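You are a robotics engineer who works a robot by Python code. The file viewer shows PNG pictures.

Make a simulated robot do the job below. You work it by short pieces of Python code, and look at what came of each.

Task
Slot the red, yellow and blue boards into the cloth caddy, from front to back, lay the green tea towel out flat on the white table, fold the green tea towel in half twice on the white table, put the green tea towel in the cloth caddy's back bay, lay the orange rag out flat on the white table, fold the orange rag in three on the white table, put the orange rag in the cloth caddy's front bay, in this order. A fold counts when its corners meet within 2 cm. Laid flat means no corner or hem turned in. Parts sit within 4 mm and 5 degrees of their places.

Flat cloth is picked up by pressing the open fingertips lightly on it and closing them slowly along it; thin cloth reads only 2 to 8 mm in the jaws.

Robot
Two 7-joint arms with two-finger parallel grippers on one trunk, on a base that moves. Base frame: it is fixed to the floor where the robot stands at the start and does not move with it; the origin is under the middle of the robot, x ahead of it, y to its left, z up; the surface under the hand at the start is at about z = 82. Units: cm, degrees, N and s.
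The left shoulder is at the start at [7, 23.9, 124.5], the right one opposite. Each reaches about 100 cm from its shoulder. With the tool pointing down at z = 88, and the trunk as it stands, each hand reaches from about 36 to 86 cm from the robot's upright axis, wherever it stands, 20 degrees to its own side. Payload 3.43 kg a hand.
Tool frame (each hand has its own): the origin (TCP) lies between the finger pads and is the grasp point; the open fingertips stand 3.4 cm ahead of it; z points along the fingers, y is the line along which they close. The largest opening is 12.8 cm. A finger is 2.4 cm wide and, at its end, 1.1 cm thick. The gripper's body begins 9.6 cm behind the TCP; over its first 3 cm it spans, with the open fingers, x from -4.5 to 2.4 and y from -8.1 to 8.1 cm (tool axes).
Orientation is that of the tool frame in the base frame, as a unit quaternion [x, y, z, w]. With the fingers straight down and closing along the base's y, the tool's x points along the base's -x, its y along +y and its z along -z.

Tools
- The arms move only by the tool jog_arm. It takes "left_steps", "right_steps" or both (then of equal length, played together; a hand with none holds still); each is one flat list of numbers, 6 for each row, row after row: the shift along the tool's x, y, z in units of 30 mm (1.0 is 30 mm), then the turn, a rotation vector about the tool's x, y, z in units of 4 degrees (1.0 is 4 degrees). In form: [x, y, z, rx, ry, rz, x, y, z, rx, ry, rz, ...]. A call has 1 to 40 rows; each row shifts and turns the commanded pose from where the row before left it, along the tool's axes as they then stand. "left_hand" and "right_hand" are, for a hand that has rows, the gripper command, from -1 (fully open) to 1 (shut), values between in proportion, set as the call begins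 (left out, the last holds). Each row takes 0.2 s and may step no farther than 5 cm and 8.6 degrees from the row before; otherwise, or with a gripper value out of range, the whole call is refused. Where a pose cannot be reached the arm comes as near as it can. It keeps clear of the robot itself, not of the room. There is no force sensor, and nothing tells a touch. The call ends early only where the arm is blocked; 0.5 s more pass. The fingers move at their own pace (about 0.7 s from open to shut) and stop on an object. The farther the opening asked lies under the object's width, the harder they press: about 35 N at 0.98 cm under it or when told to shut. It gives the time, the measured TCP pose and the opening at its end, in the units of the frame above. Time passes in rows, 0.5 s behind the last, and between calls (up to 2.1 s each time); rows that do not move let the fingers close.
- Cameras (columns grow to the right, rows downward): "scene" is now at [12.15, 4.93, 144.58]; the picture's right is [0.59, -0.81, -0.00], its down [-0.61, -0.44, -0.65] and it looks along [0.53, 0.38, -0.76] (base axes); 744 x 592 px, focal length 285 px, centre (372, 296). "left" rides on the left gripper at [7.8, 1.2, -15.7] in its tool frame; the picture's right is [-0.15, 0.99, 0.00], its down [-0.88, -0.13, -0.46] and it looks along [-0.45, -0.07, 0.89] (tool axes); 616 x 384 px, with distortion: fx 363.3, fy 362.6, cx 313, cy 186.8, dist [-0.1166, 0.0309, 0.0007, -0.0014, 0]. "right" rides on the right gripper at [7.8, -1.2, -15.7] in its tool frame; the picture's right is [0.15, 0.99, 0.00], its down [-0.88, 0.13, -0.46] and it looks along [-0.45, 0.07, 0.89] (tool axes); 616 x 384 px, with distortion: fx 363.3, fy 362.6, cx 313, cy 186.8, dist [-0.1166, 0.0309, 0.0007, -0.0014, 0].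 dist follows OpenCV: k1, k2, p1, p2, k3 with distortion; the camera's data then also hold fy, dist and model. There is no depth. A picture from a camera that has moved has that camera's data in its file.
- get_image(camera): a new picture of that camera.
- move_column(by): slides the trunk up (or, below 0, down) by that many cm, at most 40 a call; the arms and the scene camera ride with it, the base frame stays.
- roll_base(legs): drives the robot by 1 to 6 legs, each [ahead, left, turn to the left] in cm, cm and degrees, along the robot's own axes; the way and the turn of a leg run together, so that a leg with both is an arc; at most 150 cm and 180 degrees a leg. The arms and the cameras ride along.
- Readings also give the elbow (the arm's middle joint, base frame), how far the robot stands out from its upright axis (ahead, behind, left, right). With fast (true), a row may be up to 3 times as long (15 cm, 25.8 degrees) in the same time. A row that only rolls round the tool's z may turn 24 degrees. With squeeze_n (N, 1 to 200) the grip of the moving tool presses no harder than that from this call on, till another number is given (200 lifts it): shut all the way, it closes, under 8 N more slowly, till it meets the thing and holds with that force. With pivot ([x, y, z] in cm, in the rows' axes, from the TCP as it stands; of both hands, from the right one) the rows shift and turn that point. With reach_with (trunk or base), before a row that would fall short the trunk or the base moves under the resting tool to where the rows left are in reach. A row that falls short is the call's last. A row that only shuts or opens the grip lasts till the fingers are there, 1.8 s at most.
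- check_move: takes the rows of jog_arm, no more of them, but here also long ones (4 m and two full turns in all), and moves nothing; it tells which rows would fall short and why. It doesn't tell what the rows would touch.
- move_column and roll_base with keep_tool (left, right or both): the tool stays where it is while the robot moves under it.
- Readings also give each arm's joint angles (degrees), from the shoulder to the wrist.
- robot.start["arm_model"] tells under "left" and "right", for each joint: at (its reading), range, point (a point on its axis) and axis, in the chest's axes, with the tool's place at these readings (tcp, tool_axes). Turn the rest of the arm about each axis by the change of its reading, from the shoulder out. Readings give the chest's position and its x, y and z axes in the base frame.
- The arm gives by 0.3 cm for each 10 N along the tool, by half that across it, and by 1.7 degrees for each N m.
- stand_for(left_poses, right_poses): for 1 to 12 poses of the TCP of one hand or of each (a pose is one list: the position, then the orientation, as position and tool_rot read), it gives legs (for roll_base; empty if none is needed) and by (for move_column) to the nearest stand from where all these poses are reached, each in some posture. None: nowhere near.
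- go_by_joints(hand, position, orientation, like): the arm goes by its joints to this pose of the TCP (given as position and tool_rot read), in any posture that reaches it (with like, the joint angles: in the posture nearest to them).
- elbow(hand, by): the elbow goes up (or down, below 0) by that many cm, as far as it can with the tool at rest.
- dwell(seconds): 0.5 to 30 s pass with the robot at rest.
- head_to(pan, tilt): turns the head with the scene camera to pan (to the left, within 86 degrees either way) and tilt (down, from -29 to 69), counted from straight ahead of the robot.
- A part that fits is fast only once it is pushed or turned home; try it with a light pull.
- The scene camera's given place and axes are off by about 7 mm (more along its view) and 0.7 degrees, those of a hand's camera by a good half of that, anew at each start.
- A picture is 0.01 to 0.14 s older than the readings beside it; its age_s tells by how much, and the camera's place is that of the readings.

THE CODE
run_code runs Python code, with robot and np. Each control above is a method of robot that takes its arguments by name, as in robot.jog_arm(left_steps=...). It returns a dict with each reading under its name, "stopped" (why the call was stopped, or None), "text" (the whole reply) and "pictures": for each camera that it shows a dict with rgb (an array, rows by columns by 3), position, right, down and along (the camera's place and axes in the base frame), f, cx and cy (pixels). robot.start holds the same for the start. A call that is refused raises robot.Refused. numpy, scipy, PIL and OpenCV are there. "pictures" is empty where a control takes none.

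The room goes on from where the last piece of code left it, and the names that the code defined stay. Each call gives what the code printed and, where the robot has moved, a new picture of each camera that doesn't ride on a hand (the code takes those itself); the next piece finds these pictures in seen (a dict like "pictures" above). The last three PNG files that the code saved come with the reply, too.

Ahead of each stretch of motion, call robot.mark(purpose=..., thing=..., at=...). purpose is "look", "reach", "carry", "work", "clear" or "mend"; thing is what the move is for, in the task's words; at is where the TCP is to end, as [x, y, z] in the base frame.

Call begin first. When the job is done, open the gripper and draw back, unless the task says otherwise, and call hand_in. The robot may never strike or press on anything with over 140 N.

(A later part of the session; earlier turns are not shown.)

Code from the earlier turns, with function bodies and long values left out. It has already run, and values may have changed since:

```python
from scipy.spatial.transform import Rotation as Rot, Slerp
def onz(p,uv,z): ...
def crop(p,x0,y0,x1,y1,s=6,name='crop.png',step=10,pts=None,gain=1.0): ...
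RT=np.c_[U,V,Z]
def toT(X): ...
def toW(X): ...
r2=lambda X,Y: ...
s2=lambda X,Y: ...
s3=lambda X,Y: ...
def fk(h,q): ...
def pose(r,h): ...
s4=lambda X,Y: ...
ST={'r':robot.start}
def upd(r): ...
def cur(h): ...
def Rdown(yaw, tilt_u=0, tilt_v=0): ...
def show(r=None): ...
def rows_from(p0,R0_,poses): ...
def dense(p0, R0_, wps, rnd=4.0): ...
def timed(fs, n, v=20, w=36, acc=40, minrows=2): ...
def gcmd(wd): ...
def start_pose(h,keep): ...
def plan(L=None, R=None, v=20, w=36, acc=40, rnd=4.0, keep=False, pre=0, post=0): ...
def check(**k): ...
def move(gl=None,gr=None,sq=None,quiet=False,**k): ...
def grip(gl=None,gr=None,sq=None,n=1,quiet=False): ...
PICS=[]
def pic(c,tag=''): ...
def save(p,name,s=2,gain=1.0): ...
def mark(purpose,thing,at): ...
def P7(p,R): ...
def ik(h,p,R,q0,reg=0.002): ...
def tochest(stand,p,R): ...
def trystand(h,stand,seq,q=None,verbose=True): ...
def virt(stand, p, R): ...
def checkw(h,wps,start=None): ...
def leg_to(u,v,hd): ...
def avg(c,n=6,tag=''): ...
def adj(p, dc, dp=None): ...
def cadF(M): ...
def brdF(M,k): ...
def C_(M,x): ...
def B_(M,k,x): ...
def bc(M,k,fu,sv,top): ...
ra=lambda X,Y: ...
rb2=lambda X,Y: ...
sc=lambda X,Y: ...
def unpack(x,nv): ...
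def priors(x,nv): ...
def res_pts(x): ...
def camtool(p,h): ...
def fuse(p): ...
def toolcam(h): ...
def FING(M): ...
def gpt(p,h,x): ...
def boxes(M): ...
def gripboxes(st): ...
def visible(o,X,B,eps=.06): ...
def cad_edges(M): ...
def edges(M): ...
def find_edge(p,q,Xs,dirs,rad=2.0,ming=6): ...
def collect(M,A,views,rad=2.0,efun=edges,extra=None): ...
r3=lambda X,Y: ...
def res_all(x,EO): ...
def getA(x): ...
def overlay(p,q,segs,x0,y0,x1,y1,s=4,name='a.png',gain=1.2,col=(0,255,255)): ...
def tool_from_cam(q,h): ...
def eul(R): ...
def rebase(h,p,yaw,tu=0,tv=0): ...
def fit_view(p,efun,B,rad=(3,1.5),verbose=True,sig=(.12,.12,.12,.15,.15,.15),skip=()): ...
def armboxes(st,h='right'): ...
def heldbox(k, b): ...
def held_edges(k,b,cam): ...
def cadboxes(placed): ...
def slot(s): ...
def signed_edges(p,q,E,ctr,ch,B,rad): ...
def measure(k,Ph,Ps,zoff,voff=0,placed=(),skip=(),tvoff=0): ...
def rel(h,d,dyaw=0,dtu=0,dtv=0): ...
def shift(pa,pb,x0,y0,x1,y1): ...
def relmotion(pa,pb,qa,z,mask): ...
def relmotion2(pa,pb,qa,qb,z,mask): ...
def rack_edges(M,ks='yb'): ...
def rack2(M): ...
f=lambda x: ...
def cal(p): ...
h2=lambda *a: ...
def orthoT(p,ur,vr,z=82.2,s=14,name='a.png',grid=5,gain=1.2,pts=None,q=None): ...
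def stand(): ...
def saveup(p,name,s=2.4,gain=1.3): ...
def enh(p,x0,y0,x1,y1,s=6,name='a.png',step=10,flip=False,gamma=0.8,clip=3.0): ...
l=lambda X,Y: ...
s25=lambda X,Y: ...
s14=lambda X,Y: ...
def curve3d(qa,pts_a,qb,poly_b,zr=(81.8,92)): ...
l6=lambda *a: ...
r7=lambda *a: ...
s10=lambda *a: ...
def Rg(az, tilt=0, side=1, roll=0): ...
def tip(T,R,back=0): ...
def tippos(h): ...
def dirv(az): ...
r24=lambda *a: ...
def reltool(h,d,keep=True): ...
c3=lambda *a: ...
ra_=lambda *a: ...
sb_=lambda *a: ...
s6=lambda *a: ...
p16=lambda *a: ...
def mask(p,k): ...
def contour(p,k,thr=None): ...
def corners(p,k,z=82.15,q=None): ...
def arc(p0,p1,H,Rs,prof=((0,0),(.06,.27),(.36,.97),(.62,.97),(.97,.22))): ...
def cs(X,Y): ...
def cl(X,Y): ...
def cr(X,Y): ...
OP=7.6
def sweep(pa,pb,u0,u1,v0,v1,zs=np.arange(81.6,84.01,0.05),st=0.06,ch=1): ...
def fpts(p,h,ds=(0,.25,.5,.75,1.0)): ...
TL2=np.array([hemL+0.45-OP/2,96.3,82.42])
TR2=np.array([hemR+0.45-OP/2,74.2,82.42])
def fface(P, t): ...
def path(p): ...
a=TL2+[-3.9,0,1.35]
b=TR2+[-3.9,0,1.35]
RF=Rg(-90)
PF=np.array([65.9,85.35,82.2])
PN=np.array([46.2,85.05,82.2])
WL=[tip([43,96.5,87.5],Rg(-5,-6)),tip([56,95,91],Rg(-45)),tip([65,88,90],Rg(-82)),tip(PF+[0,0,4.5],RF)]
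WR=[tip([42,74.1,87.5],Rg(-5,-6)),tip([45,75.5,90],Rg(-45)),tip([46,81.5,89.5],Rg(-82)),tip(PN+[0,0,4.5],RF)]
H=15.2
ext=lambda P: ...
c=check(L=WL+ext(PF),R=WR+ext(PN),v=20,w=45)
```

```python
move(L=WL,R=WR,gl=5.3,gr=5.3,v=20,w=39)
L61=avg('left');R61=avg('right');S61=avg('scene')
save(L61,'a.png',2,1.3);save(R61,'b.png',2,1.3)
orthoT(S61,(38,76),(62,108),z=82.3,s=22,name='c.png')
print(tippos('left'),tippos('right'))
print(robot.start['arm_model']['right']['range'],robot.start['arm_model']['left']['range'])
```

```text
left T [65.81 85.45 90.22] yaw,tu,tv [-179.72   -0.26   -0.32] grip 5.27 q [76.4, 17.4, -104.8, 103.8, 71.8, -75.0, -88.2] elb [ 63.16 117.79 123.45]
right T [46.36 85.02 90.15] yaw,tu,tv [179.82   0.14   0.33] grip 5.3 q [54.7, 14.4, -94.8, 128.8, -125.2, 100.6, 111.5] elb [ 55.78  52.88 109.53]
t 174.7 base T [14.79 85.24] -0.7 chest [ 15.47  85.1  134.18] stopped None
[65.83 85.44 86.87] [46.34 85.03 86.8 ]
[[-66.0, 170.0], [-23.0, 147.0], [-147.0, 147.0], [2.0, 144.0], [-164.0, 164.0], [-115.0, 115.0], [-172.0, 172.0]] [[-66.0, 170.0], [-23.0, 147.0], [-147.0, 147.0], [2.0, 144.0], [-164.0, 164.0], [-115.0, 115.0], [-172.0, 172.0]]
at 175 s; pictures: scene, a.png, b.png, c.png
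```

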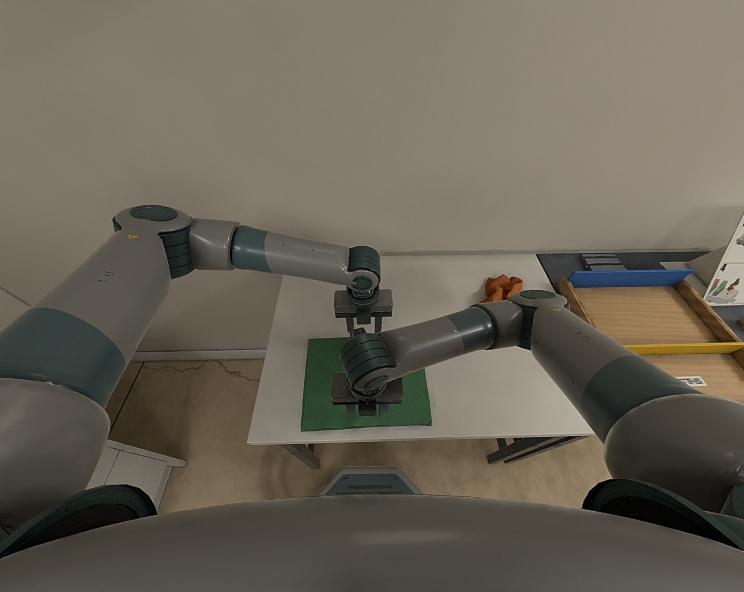

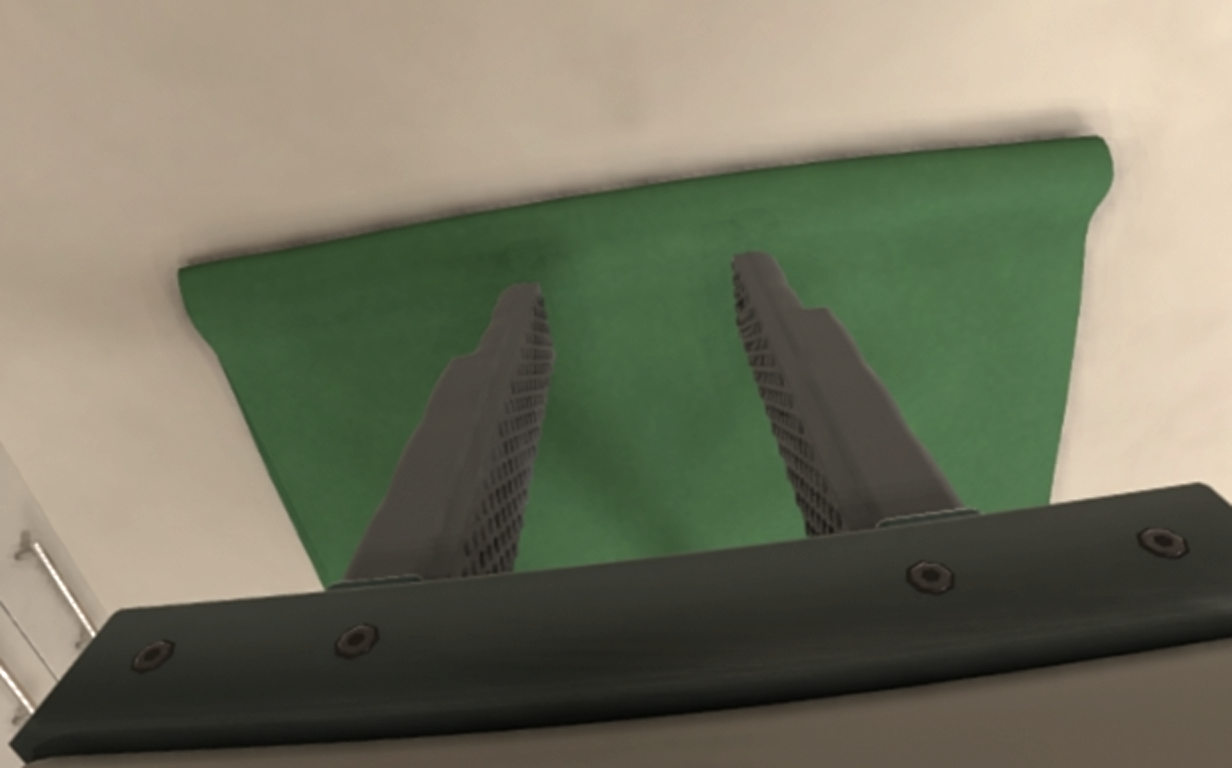

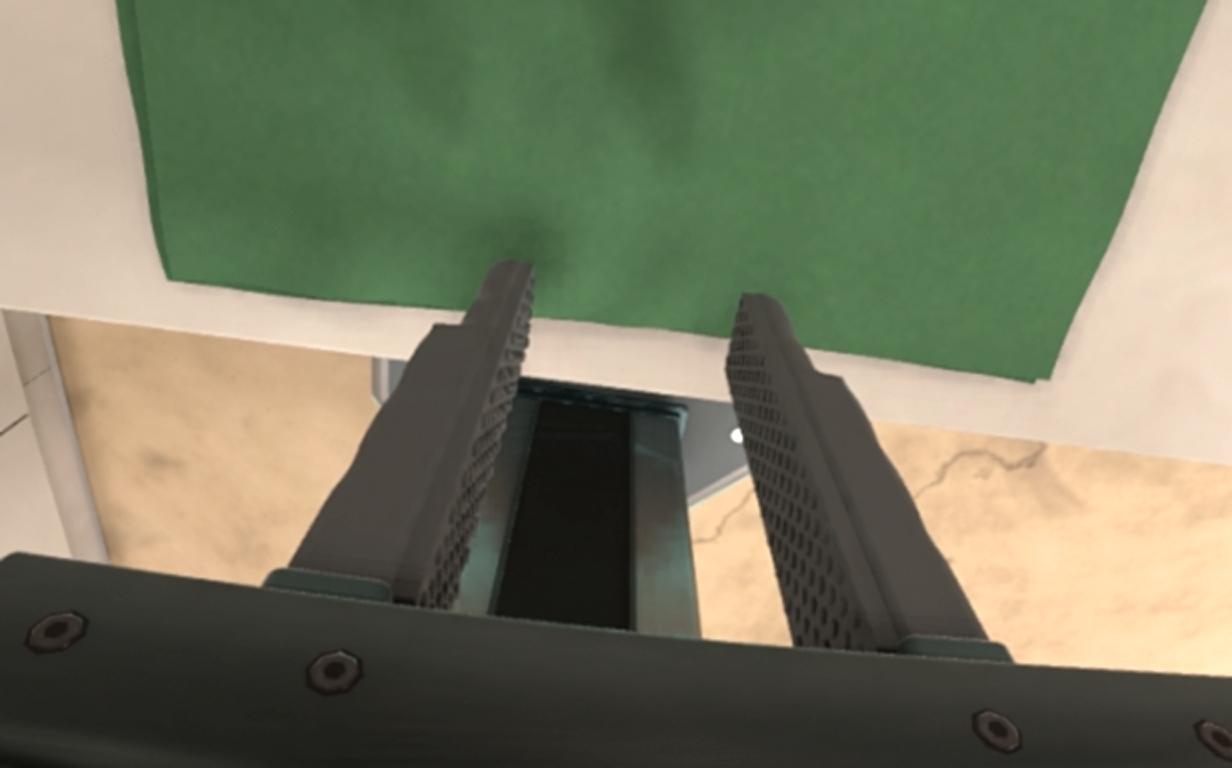

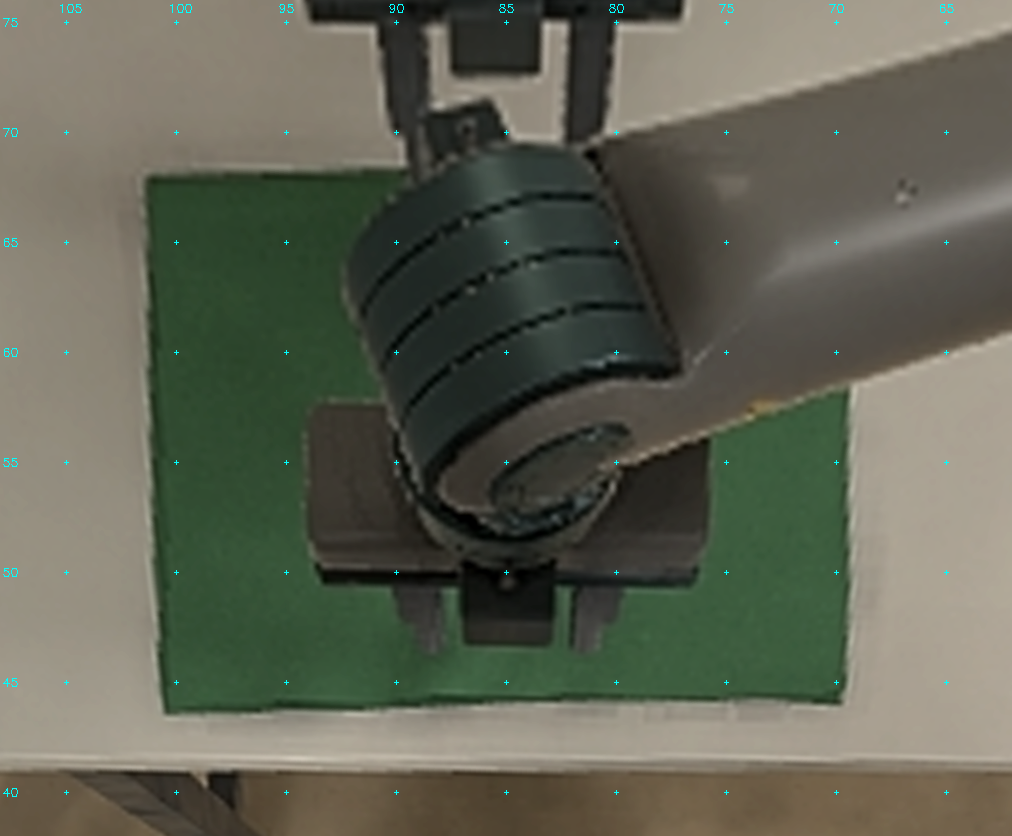

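```python
qL,qR=cal(L61),cal(R61)
h2=lambda X,Y:((X+.5)/2-.5,(Y+.5)/2-.5)
print(toT(onz(qL,np.array([h2(179,271),h2(1102,138)]),82.4)),toT(onz(qL,np.array([h2(215,352),h2(1086,235)]),82.3)))
print(toT(onz(qR,np.array([h2(168,279),h2(1035,382),h2(1050,378)]),82.2)))
orthoT(L61,(55,72),(66,104),z=82.3,s=30,name='a.png',gain=1.4)
orthoT(R61,(40,57),(66,104),z=82.25,s=30,name='b.png',gain=1.4)
```

```text
[[ 67.99 101.25  82.4 ]
 [ 68.05  69.5   82.4 ]] [[ 64.75 101.23  82.3 ]
 [ 64.68  69.61  82.3 ]]
[[ 43.62 100.57  82.2 ]
 [ 44.05  69.9   82.2 ]
 [ 44.29  69.39  82.2 ]]
at 175 s; pictures: a.png, b.png
```

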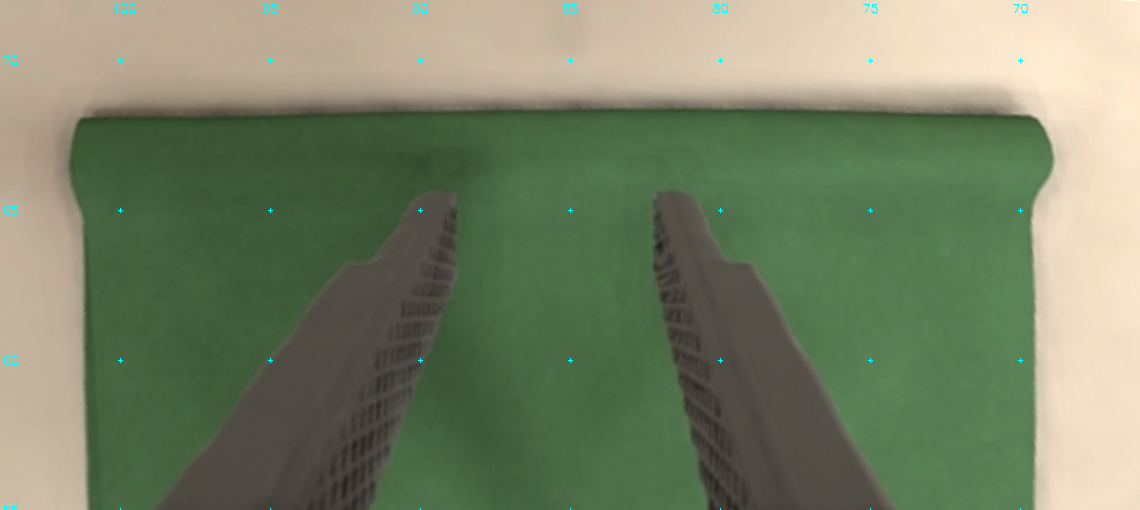

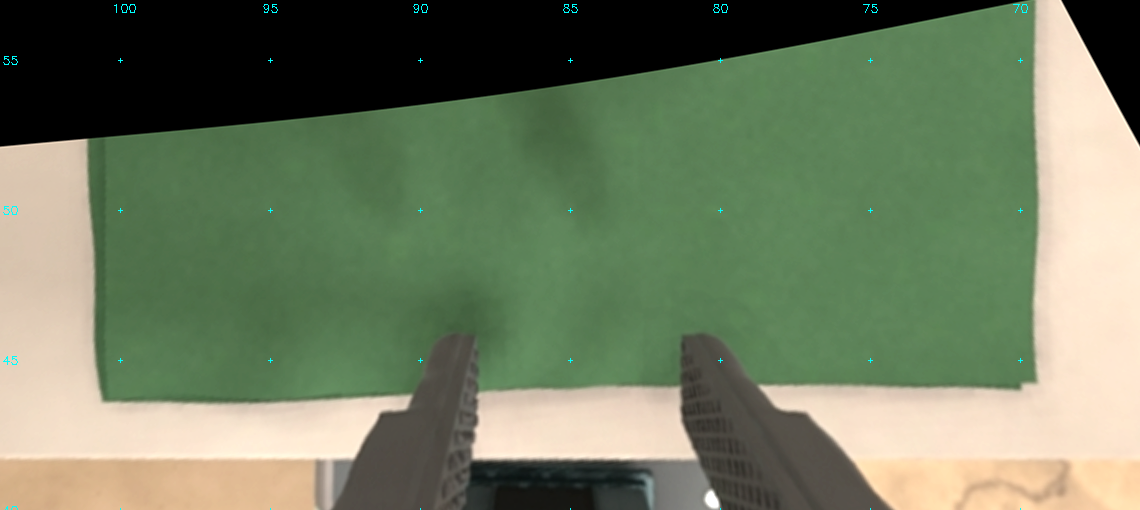

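```python
PF=np.array([65.4,85.4,82.18]);PN=np.array([46.1,85.05,82.18])
mark('reach','green tea towel',tip(PN,RF)[0])
move(L=[tip(PF+[0,0,1],RF),tip(PF,RF)],R=[tip(PN+[0,0,1],RF),tip(PN,RF)],v=6,acc=20,rnd=.5,quiet=True)
print(tippos('left'),tippos('right'))
L62=avg('left',3);R62=avg('right',3)
mark('work','green tea towel',tip(PN,RF)[0])
grip(gl=0,gr=0,sq=6)
L63=avg('left');R63=avg('right');S63=avg('scene')
save(L63,'a.png',2,1.3);save(R63,'b.png',2,1.3)
print(tippos('left'),tippos('right'))
```

```text
[65.49 85.37 82.21] [46.15 85.05 82.32]
left T [65.48 85.4  85.55] yaw,tu,tv [179.7   -0.2    0.36] grip 0.26 q [73.2, 16.2, -107.4, 99.8, 69.5, -71.9, -89.8] elb [ 62.4  117.35 121.14]
right T [46.19 85.04 85.66] yaw,tu,tv [-179.6    0.     0. ] grip 0.26 q [52.1, 15.0, -98.5, 124.6, -130.6, 96.4, 108.7] elb [ 54.57  52.41 107.73]
t 180.3 base T [14.79 85.24] -0.7 chest [ 15.45  85.08 134.  ] stopped None
[65.46 85.39 82.2 ] [46.19 85.04 82.31]
at 181 s; pictures: scene, a.png, b.png
```

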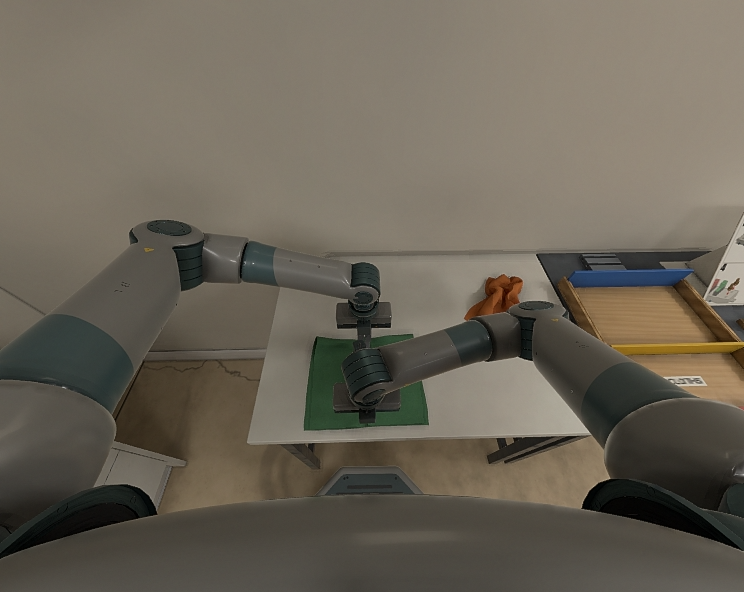

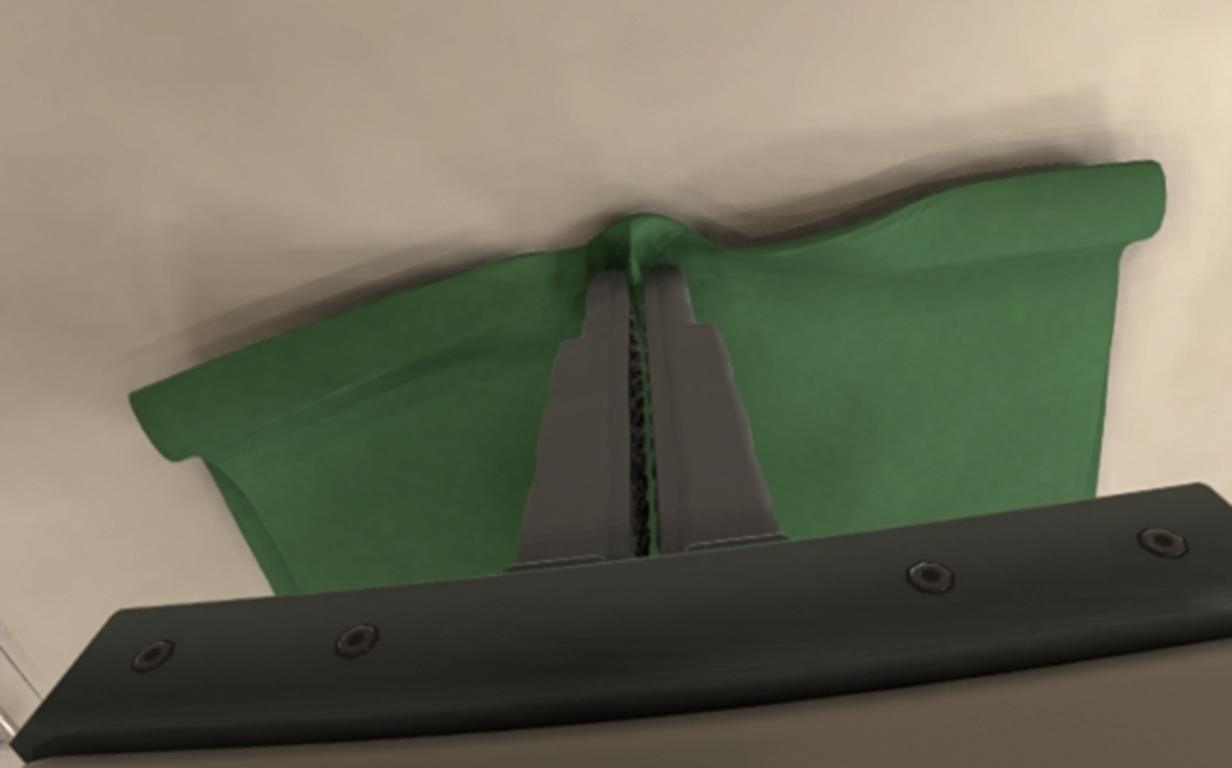

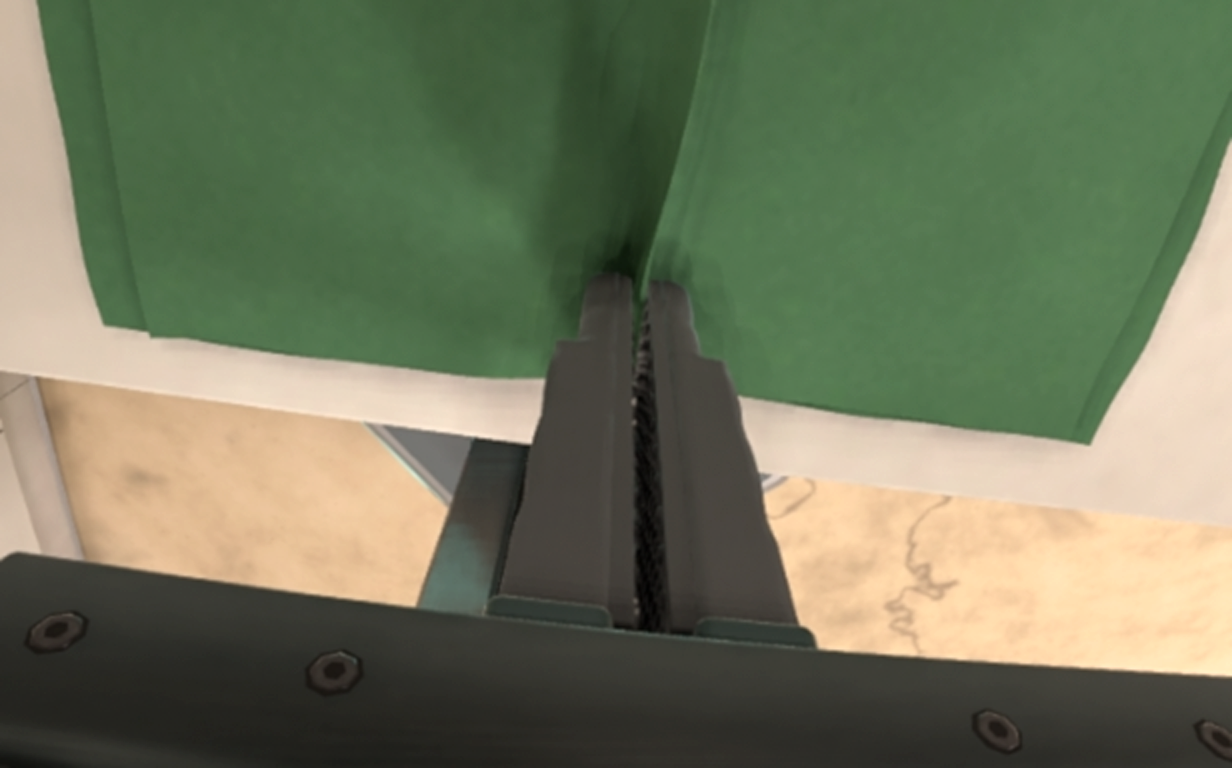

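```python
orthoT(L63,(53,72),(66,104),z=82.3,s=30,name='a.png',gain=1.4)
orthoT(R63,(40,57),(66,104),z=82.25,s=30,name='b.png',gain=1.4)
enh(S63,290,295,440,440,s=7,name='c.png')
```

```text
at 181 s; pictures: a.png, b.png, c.png
```

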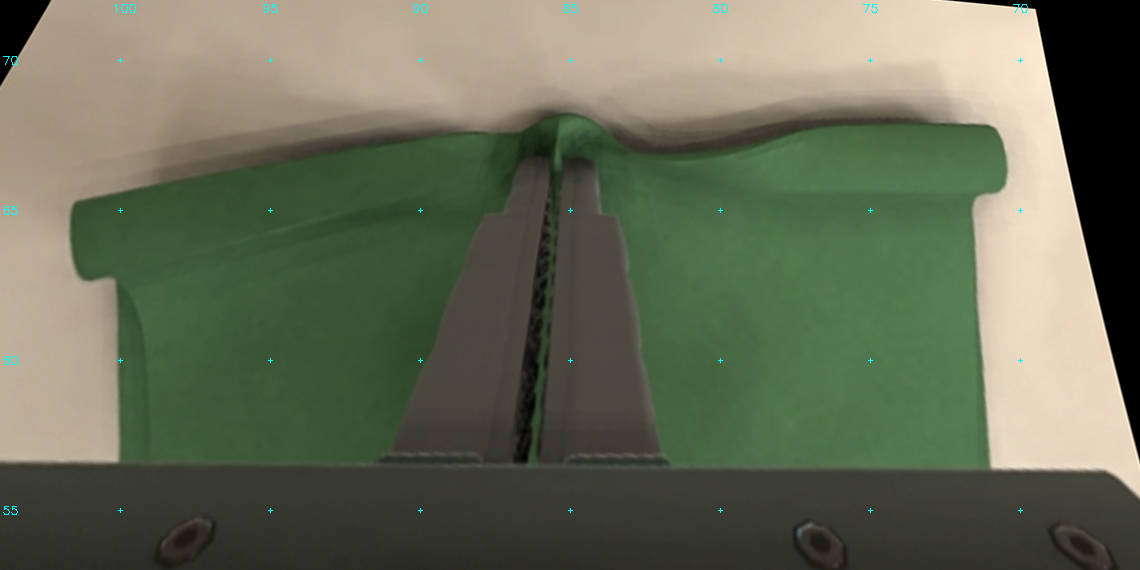

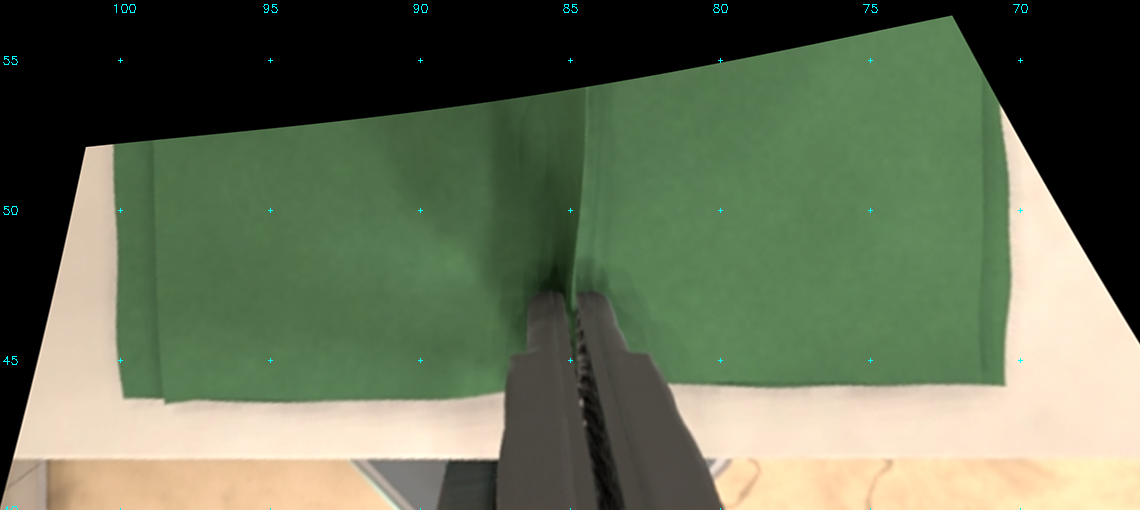

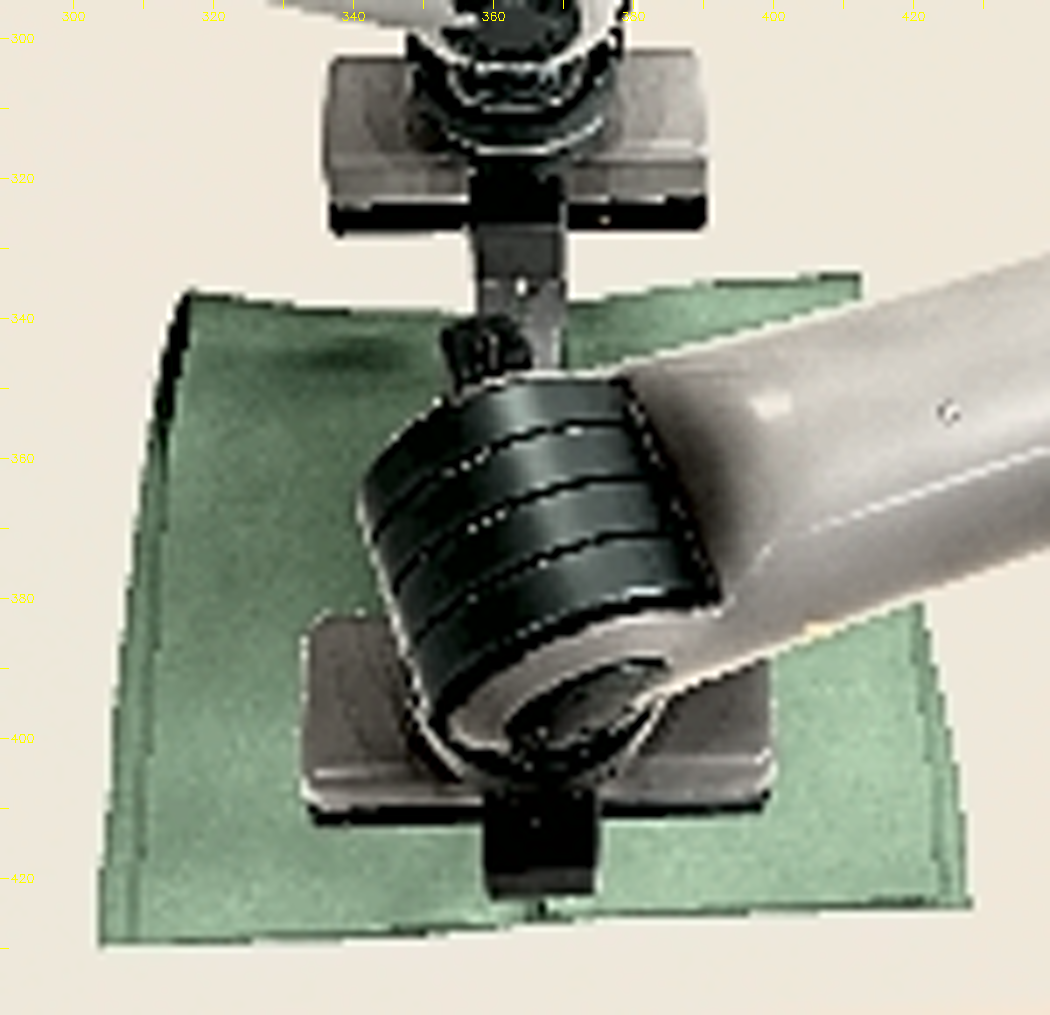

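```python
seen_t=set()
for p in PICS:
    s_=p.get('state')
    if s_ and s_['t'] not in seen_t and s_['t']>95:
        seen_t.add(s_['t']); print(s_['t'],s_['left_grip_width'],s_['right_grip_width'],toT(pose(s_,'left')[0]).round(2),toT(pose(s_,'right')[0]).round(2))
crop(S63,345,405,390,435,s=24,name='a.png',gain=1.8,step=5)
enh(L63,270,90,380,180,s=10,name='b.png')
enh(R63,270,60,380,200,s=7,name='c.png')
```

```text
95.7 4.05 0.23 [70.07 92.95 85.48] [73.57 72.93 99.49]
97.7 0.01 0.23 [70.12 92.73 85.51] [73.67 73.02 99.27]
99.3 0.01 0.23 [70.03 92.94 88.47] [73.69 73.03 99.28]
100.7 5.38 0.23 [71.86 92.43 85.64] [73.65 73.05 99.31]
105.0 0.27 0.23 [71.92 92.45 85.5 ] [73.66 73.01 99.29]
108.0 0.27 0.23 [ 72.75  99.11 100.95] [ 71.95  74.56 100.72]
112.0 0.27 0.19 [55.63 98.23 91.32] [63.56 76.44 86.34]
112.5 0.27 1.82 [55.61 98.22 91.35] [63.52 76.44 86.33]
113.7 0.27 1.82 [55.62 98.23 91.35] [62.83 77.56 86.55]
118.0 0.27 0.17 [ 72.5   99.94 107.17] [ 72.51  74.01 106.92]
121.4 0.27 0.17 [ 72.46  99.86 125.99] [ 72.39  74.04 125.75]
126.8 0.27 0.17 [ 92.07  99.01 133.81] [ 92.16  72.23 133.86]
135.0 0.27 0.17 [47.7  98.98 88.6 ] [45.86 72.36 88.43]
139.1 4.5 3.05 [47.15 99.54 94.26] [45.77 72.05 94.35]
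148.0 5.22 5.2 [ 82.74 100.04  93.37] [83.21 72.72 93.75]
150.1 5.22 5.2 [ 87.83 100.32  85.56] [88.36 72.5  85.52]
153.8 0.29 0.26 [ 87.85 100.27  85.55] [88.33 72.51 85.51]
159.6 0.29 0.26 [49.18 98.72 86.77] [49.79 71.48 86.98]
162.3 2.2 2.14 [49.65 98.7  96.34] [50.3  71.66 96.5 ]
164.4 7.55 7.62 [48.15 96.4  85.94] [48.42 74.11 85.89]
165.4 7.55 7.62 [46.25 96.26 85.95] [46.51 74.05 86.02]
166.6 7.55 7.62 [47.6  96.17 85.84] [48.04 74.03 85.69]
167.8 7.55 7.62 [45.94 96.4  85.91] [46.2  74.19 85.83]
169.3 7.55 7.62 [43.93 96.35 87.14] [44.07 74.12 87.1 ]
170.9 7.55 7.62 [40.11 96.28 87.54] [40.28 74.14 87.46]
174.7 5.27 5.3 [65.81 85.45 90.22] [46.36 85.02 90.15]
176.4 5.27 5.3 [65.49 85.37 85.56] [46.15 85.04 85.67]
180.3 0.26 0.26 [65.48 85.4  85.55] [46.19 85.04 85.66]
at 181 s; pictures: a.png, b.png, c.png
```

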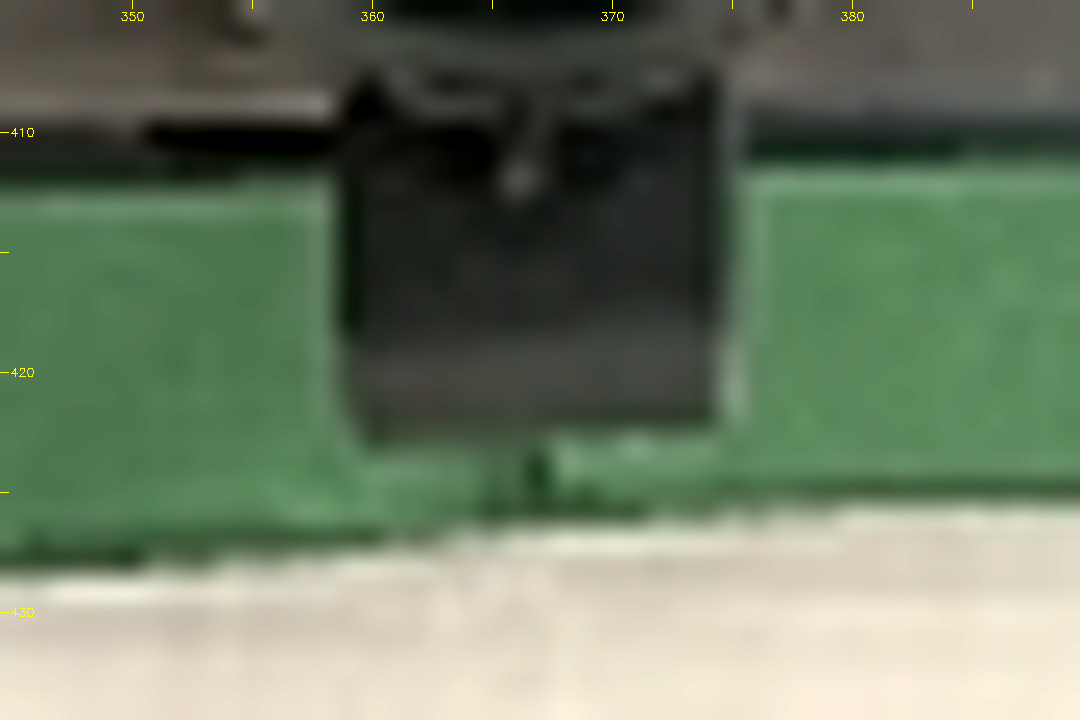

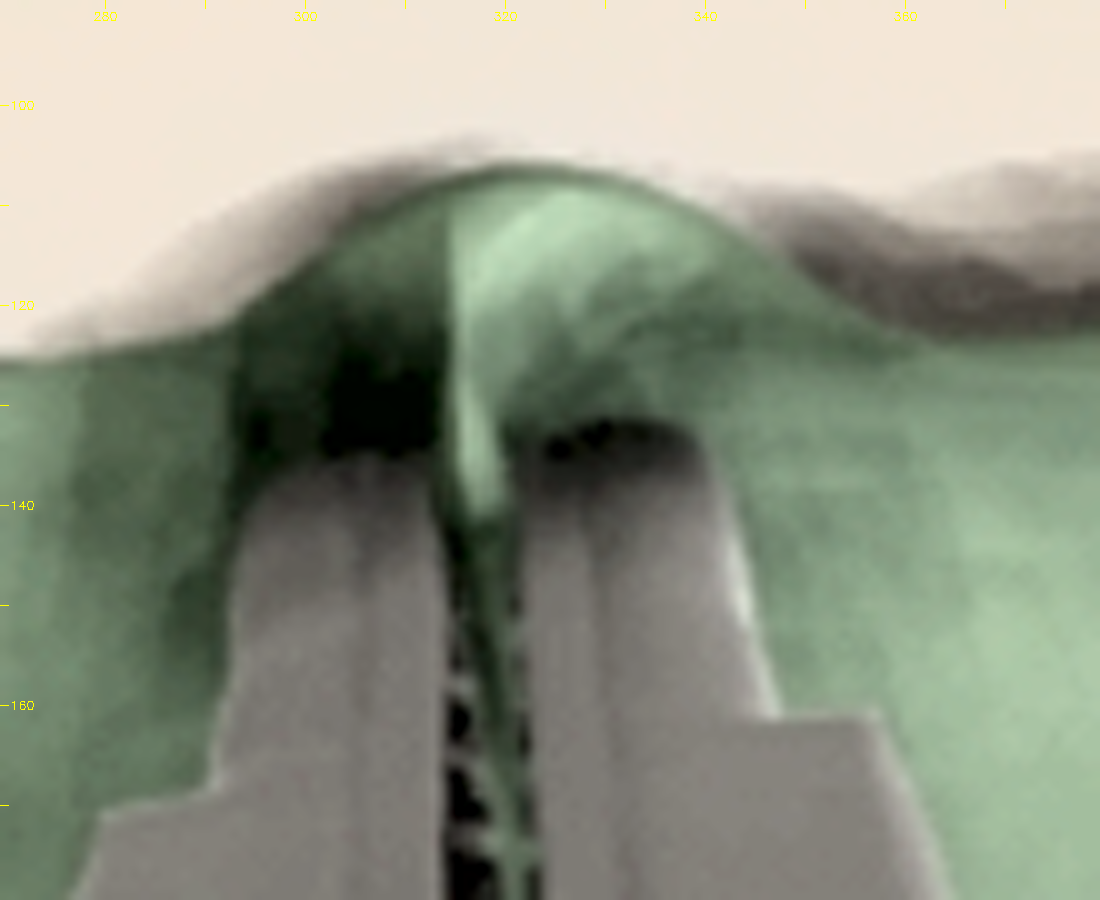

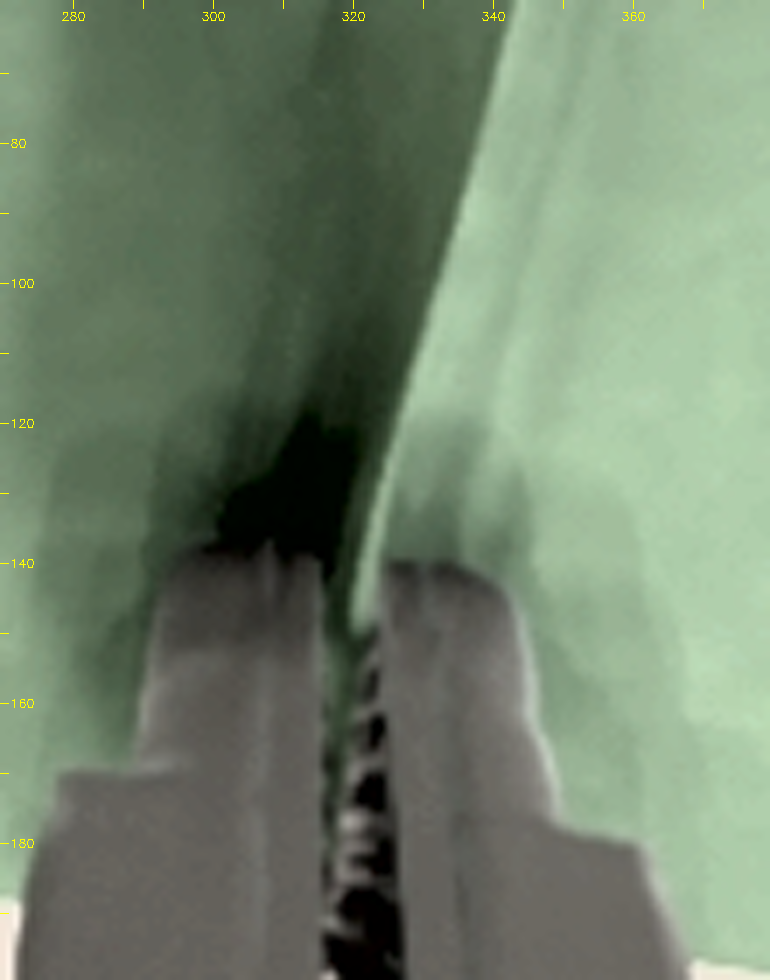

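```python
mark('mend','green tea towel',tip(PN,RF)[0])
t0=ST['r']['t']
grip(gl=5.6,gr=5.6,sq=6)
L64=avg('left');R64=avg('right');S64=avg('scene')
orthoT(L64,(53,72),(66,104),z=82.3,s=30,name='a.png',gain=1.4)
orthoT(R64,(40,57),(66,104),z=82.25,s=30,name='b.png',gain=1.4)
enh(S64,290,295,440,440,s=7,name='c.png')
print(tippos('left'),tippos('right'))
```

```text
left T [65.51 85.36 85.55] yaw,tu,tv [179.82   0.14   0.33] grip 5.58 q [73.2, 16.1, -107.4, 99.8, 69.5, -72.0, -89.7] elb [ 62.54 117.2  121.  ]
right T [46.19 85.06 85.66] yaw,tu,tv [-179.72   -0.22    0.13] grip 5.49 q [52.1, 14.9, -98.5, 124.4, -130.4, 96.6, 108.7] elb [ 54.26  52.39 107.66]
t 181.3 base T [14.79 85.23] -0.7 chest [ 15.45  85.07 134.  ] stopped None
[65.49 85.37 82.2 ] [46.18 85.05 82.31]
at 181 s; pictures: scene, a.png, b.png, c.png
```

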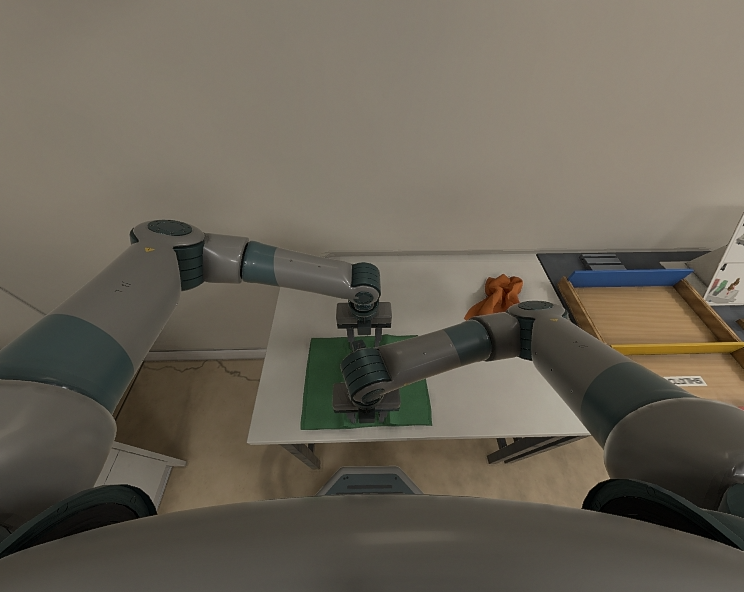

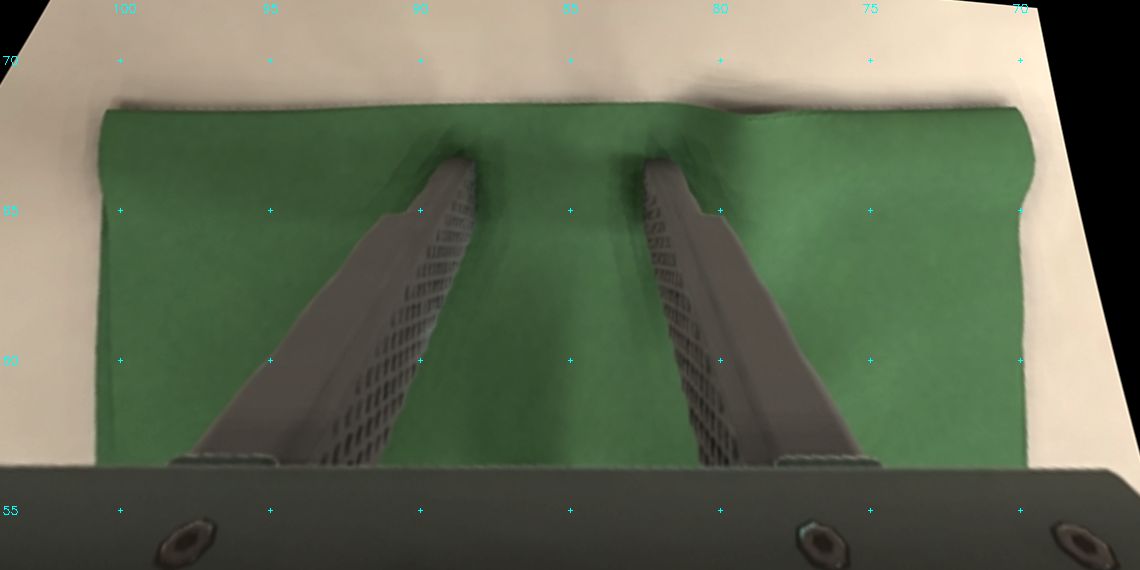

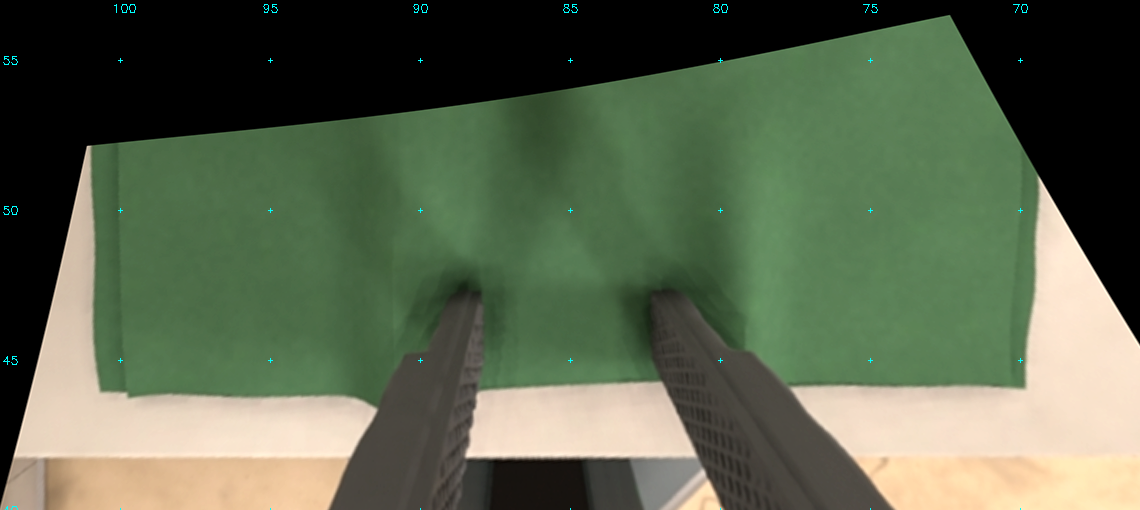

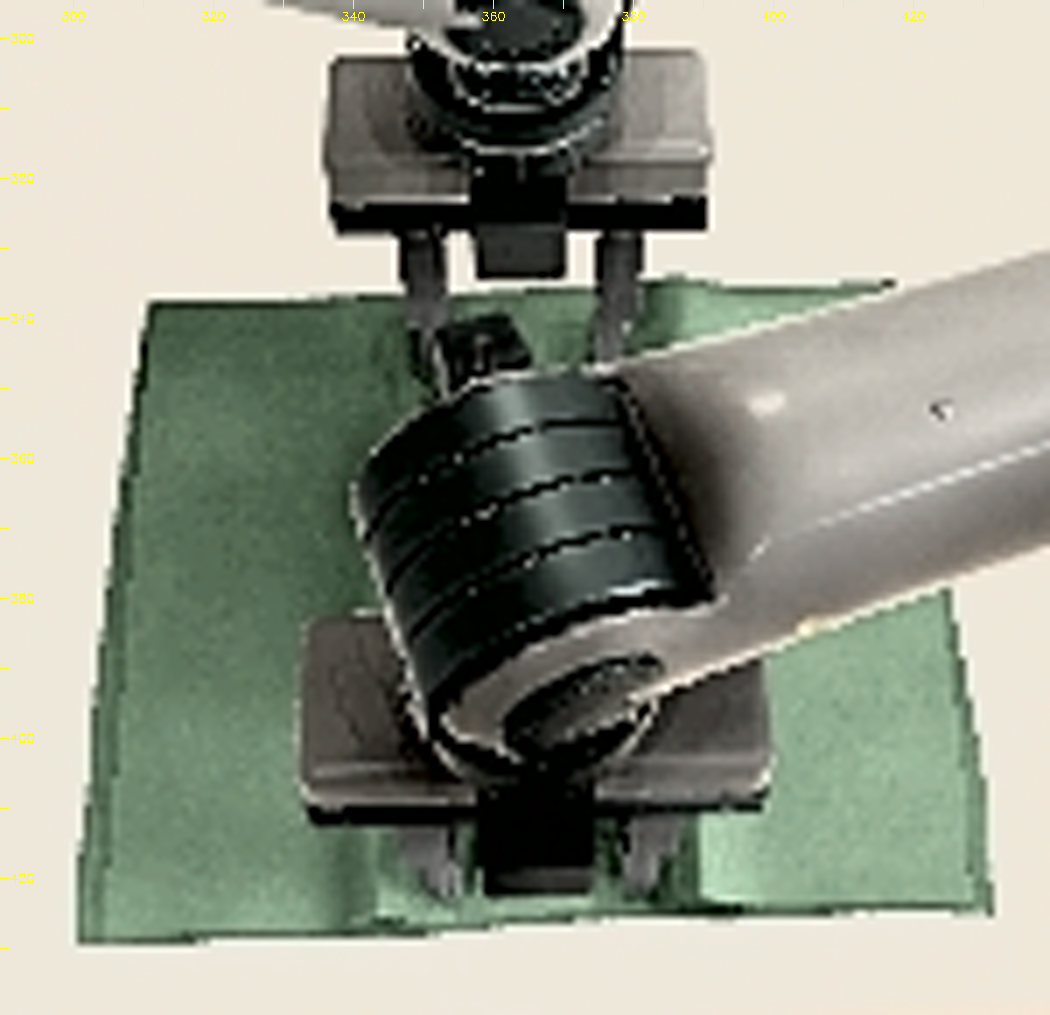

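```python
RP=Rg(-90,4.5); O2=4.2
GF=np.array([65.2,100.7+0.2-O2/2,82.1]);GN=np.array([45.9,100.85+0.2-O2/2,82.1])
WL=[tip(PF+[0,0,2],RF),tip([65.3,92,86.3],Rg(-90,2)),tip(GF+[0,0,2.2],RP)]
WR=[tip(PN+[0,0,2],RF),tip([46,92,86.3],Rg(-90,2)),tip(GN+[0,0,2.2],RP)]
def foldpath(G,vend,zend=83.8,te=-25):
    p0=np.array([G[0],G[1],82.4]);p1=np.array([G[0],vend,zend])
    return arc(p0,p1,10.5,[Rg(-90,6),Rg(-90,0),Rg(-90,te*.5),Rg(-90,te)])
c=check(L=WL+[tip(GF,RP)]+foldpath(GF,73.8),R=WR+[tip(GN,RP)]+foldpath(GN,73.8),v=20,w=36)
if 'short' not in c['text']:
    mark('reach','green tea towel',WR[-1][0])
    move(L=WL,R=WR,v=16,w=36,rnd=2)
    L65=avg('left');R65=avg('right');S65=avg('scene')
    orthoT(L65,(55,72),(84,108),z=82.15,s=45,name='a.png',gain=1.4,grid=1)
    orthoT(R65,(40,57),(84,108),z=82.15,s=45,name='b.png',gain=1.4,grid=1)
    print(tippos('left'),tippos('right'))
```

```text
16 rows: every row is in reach
left T [65.13 99.12 87.75] yaw,tu,tv [179.84  -4.51  -0.3 ] grip 5.58 q [74.7, 37.0, -107.7, 112.5, 67.4, -66.2, -97.8] elb [ 57.32 131.68 123.77]
right T [45.84 99.13 87.24] yaw,tu,tv [179.83  -4.61  -0.06] grip 5.6 q [55.1, -7.0, -99.3, 105.5, -123.0, 99.5, 113.0] elb [ 55.77  68.86 109.86]
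t 183.4 base T [14.79 85.23] -0.7 chest [ 15.52  85.18 134.27] stopped None
[65.15 98.86 84.41] [45.84 98.86 83.9 ]
at 183 s; pictures: scene, a.png, b.png
```

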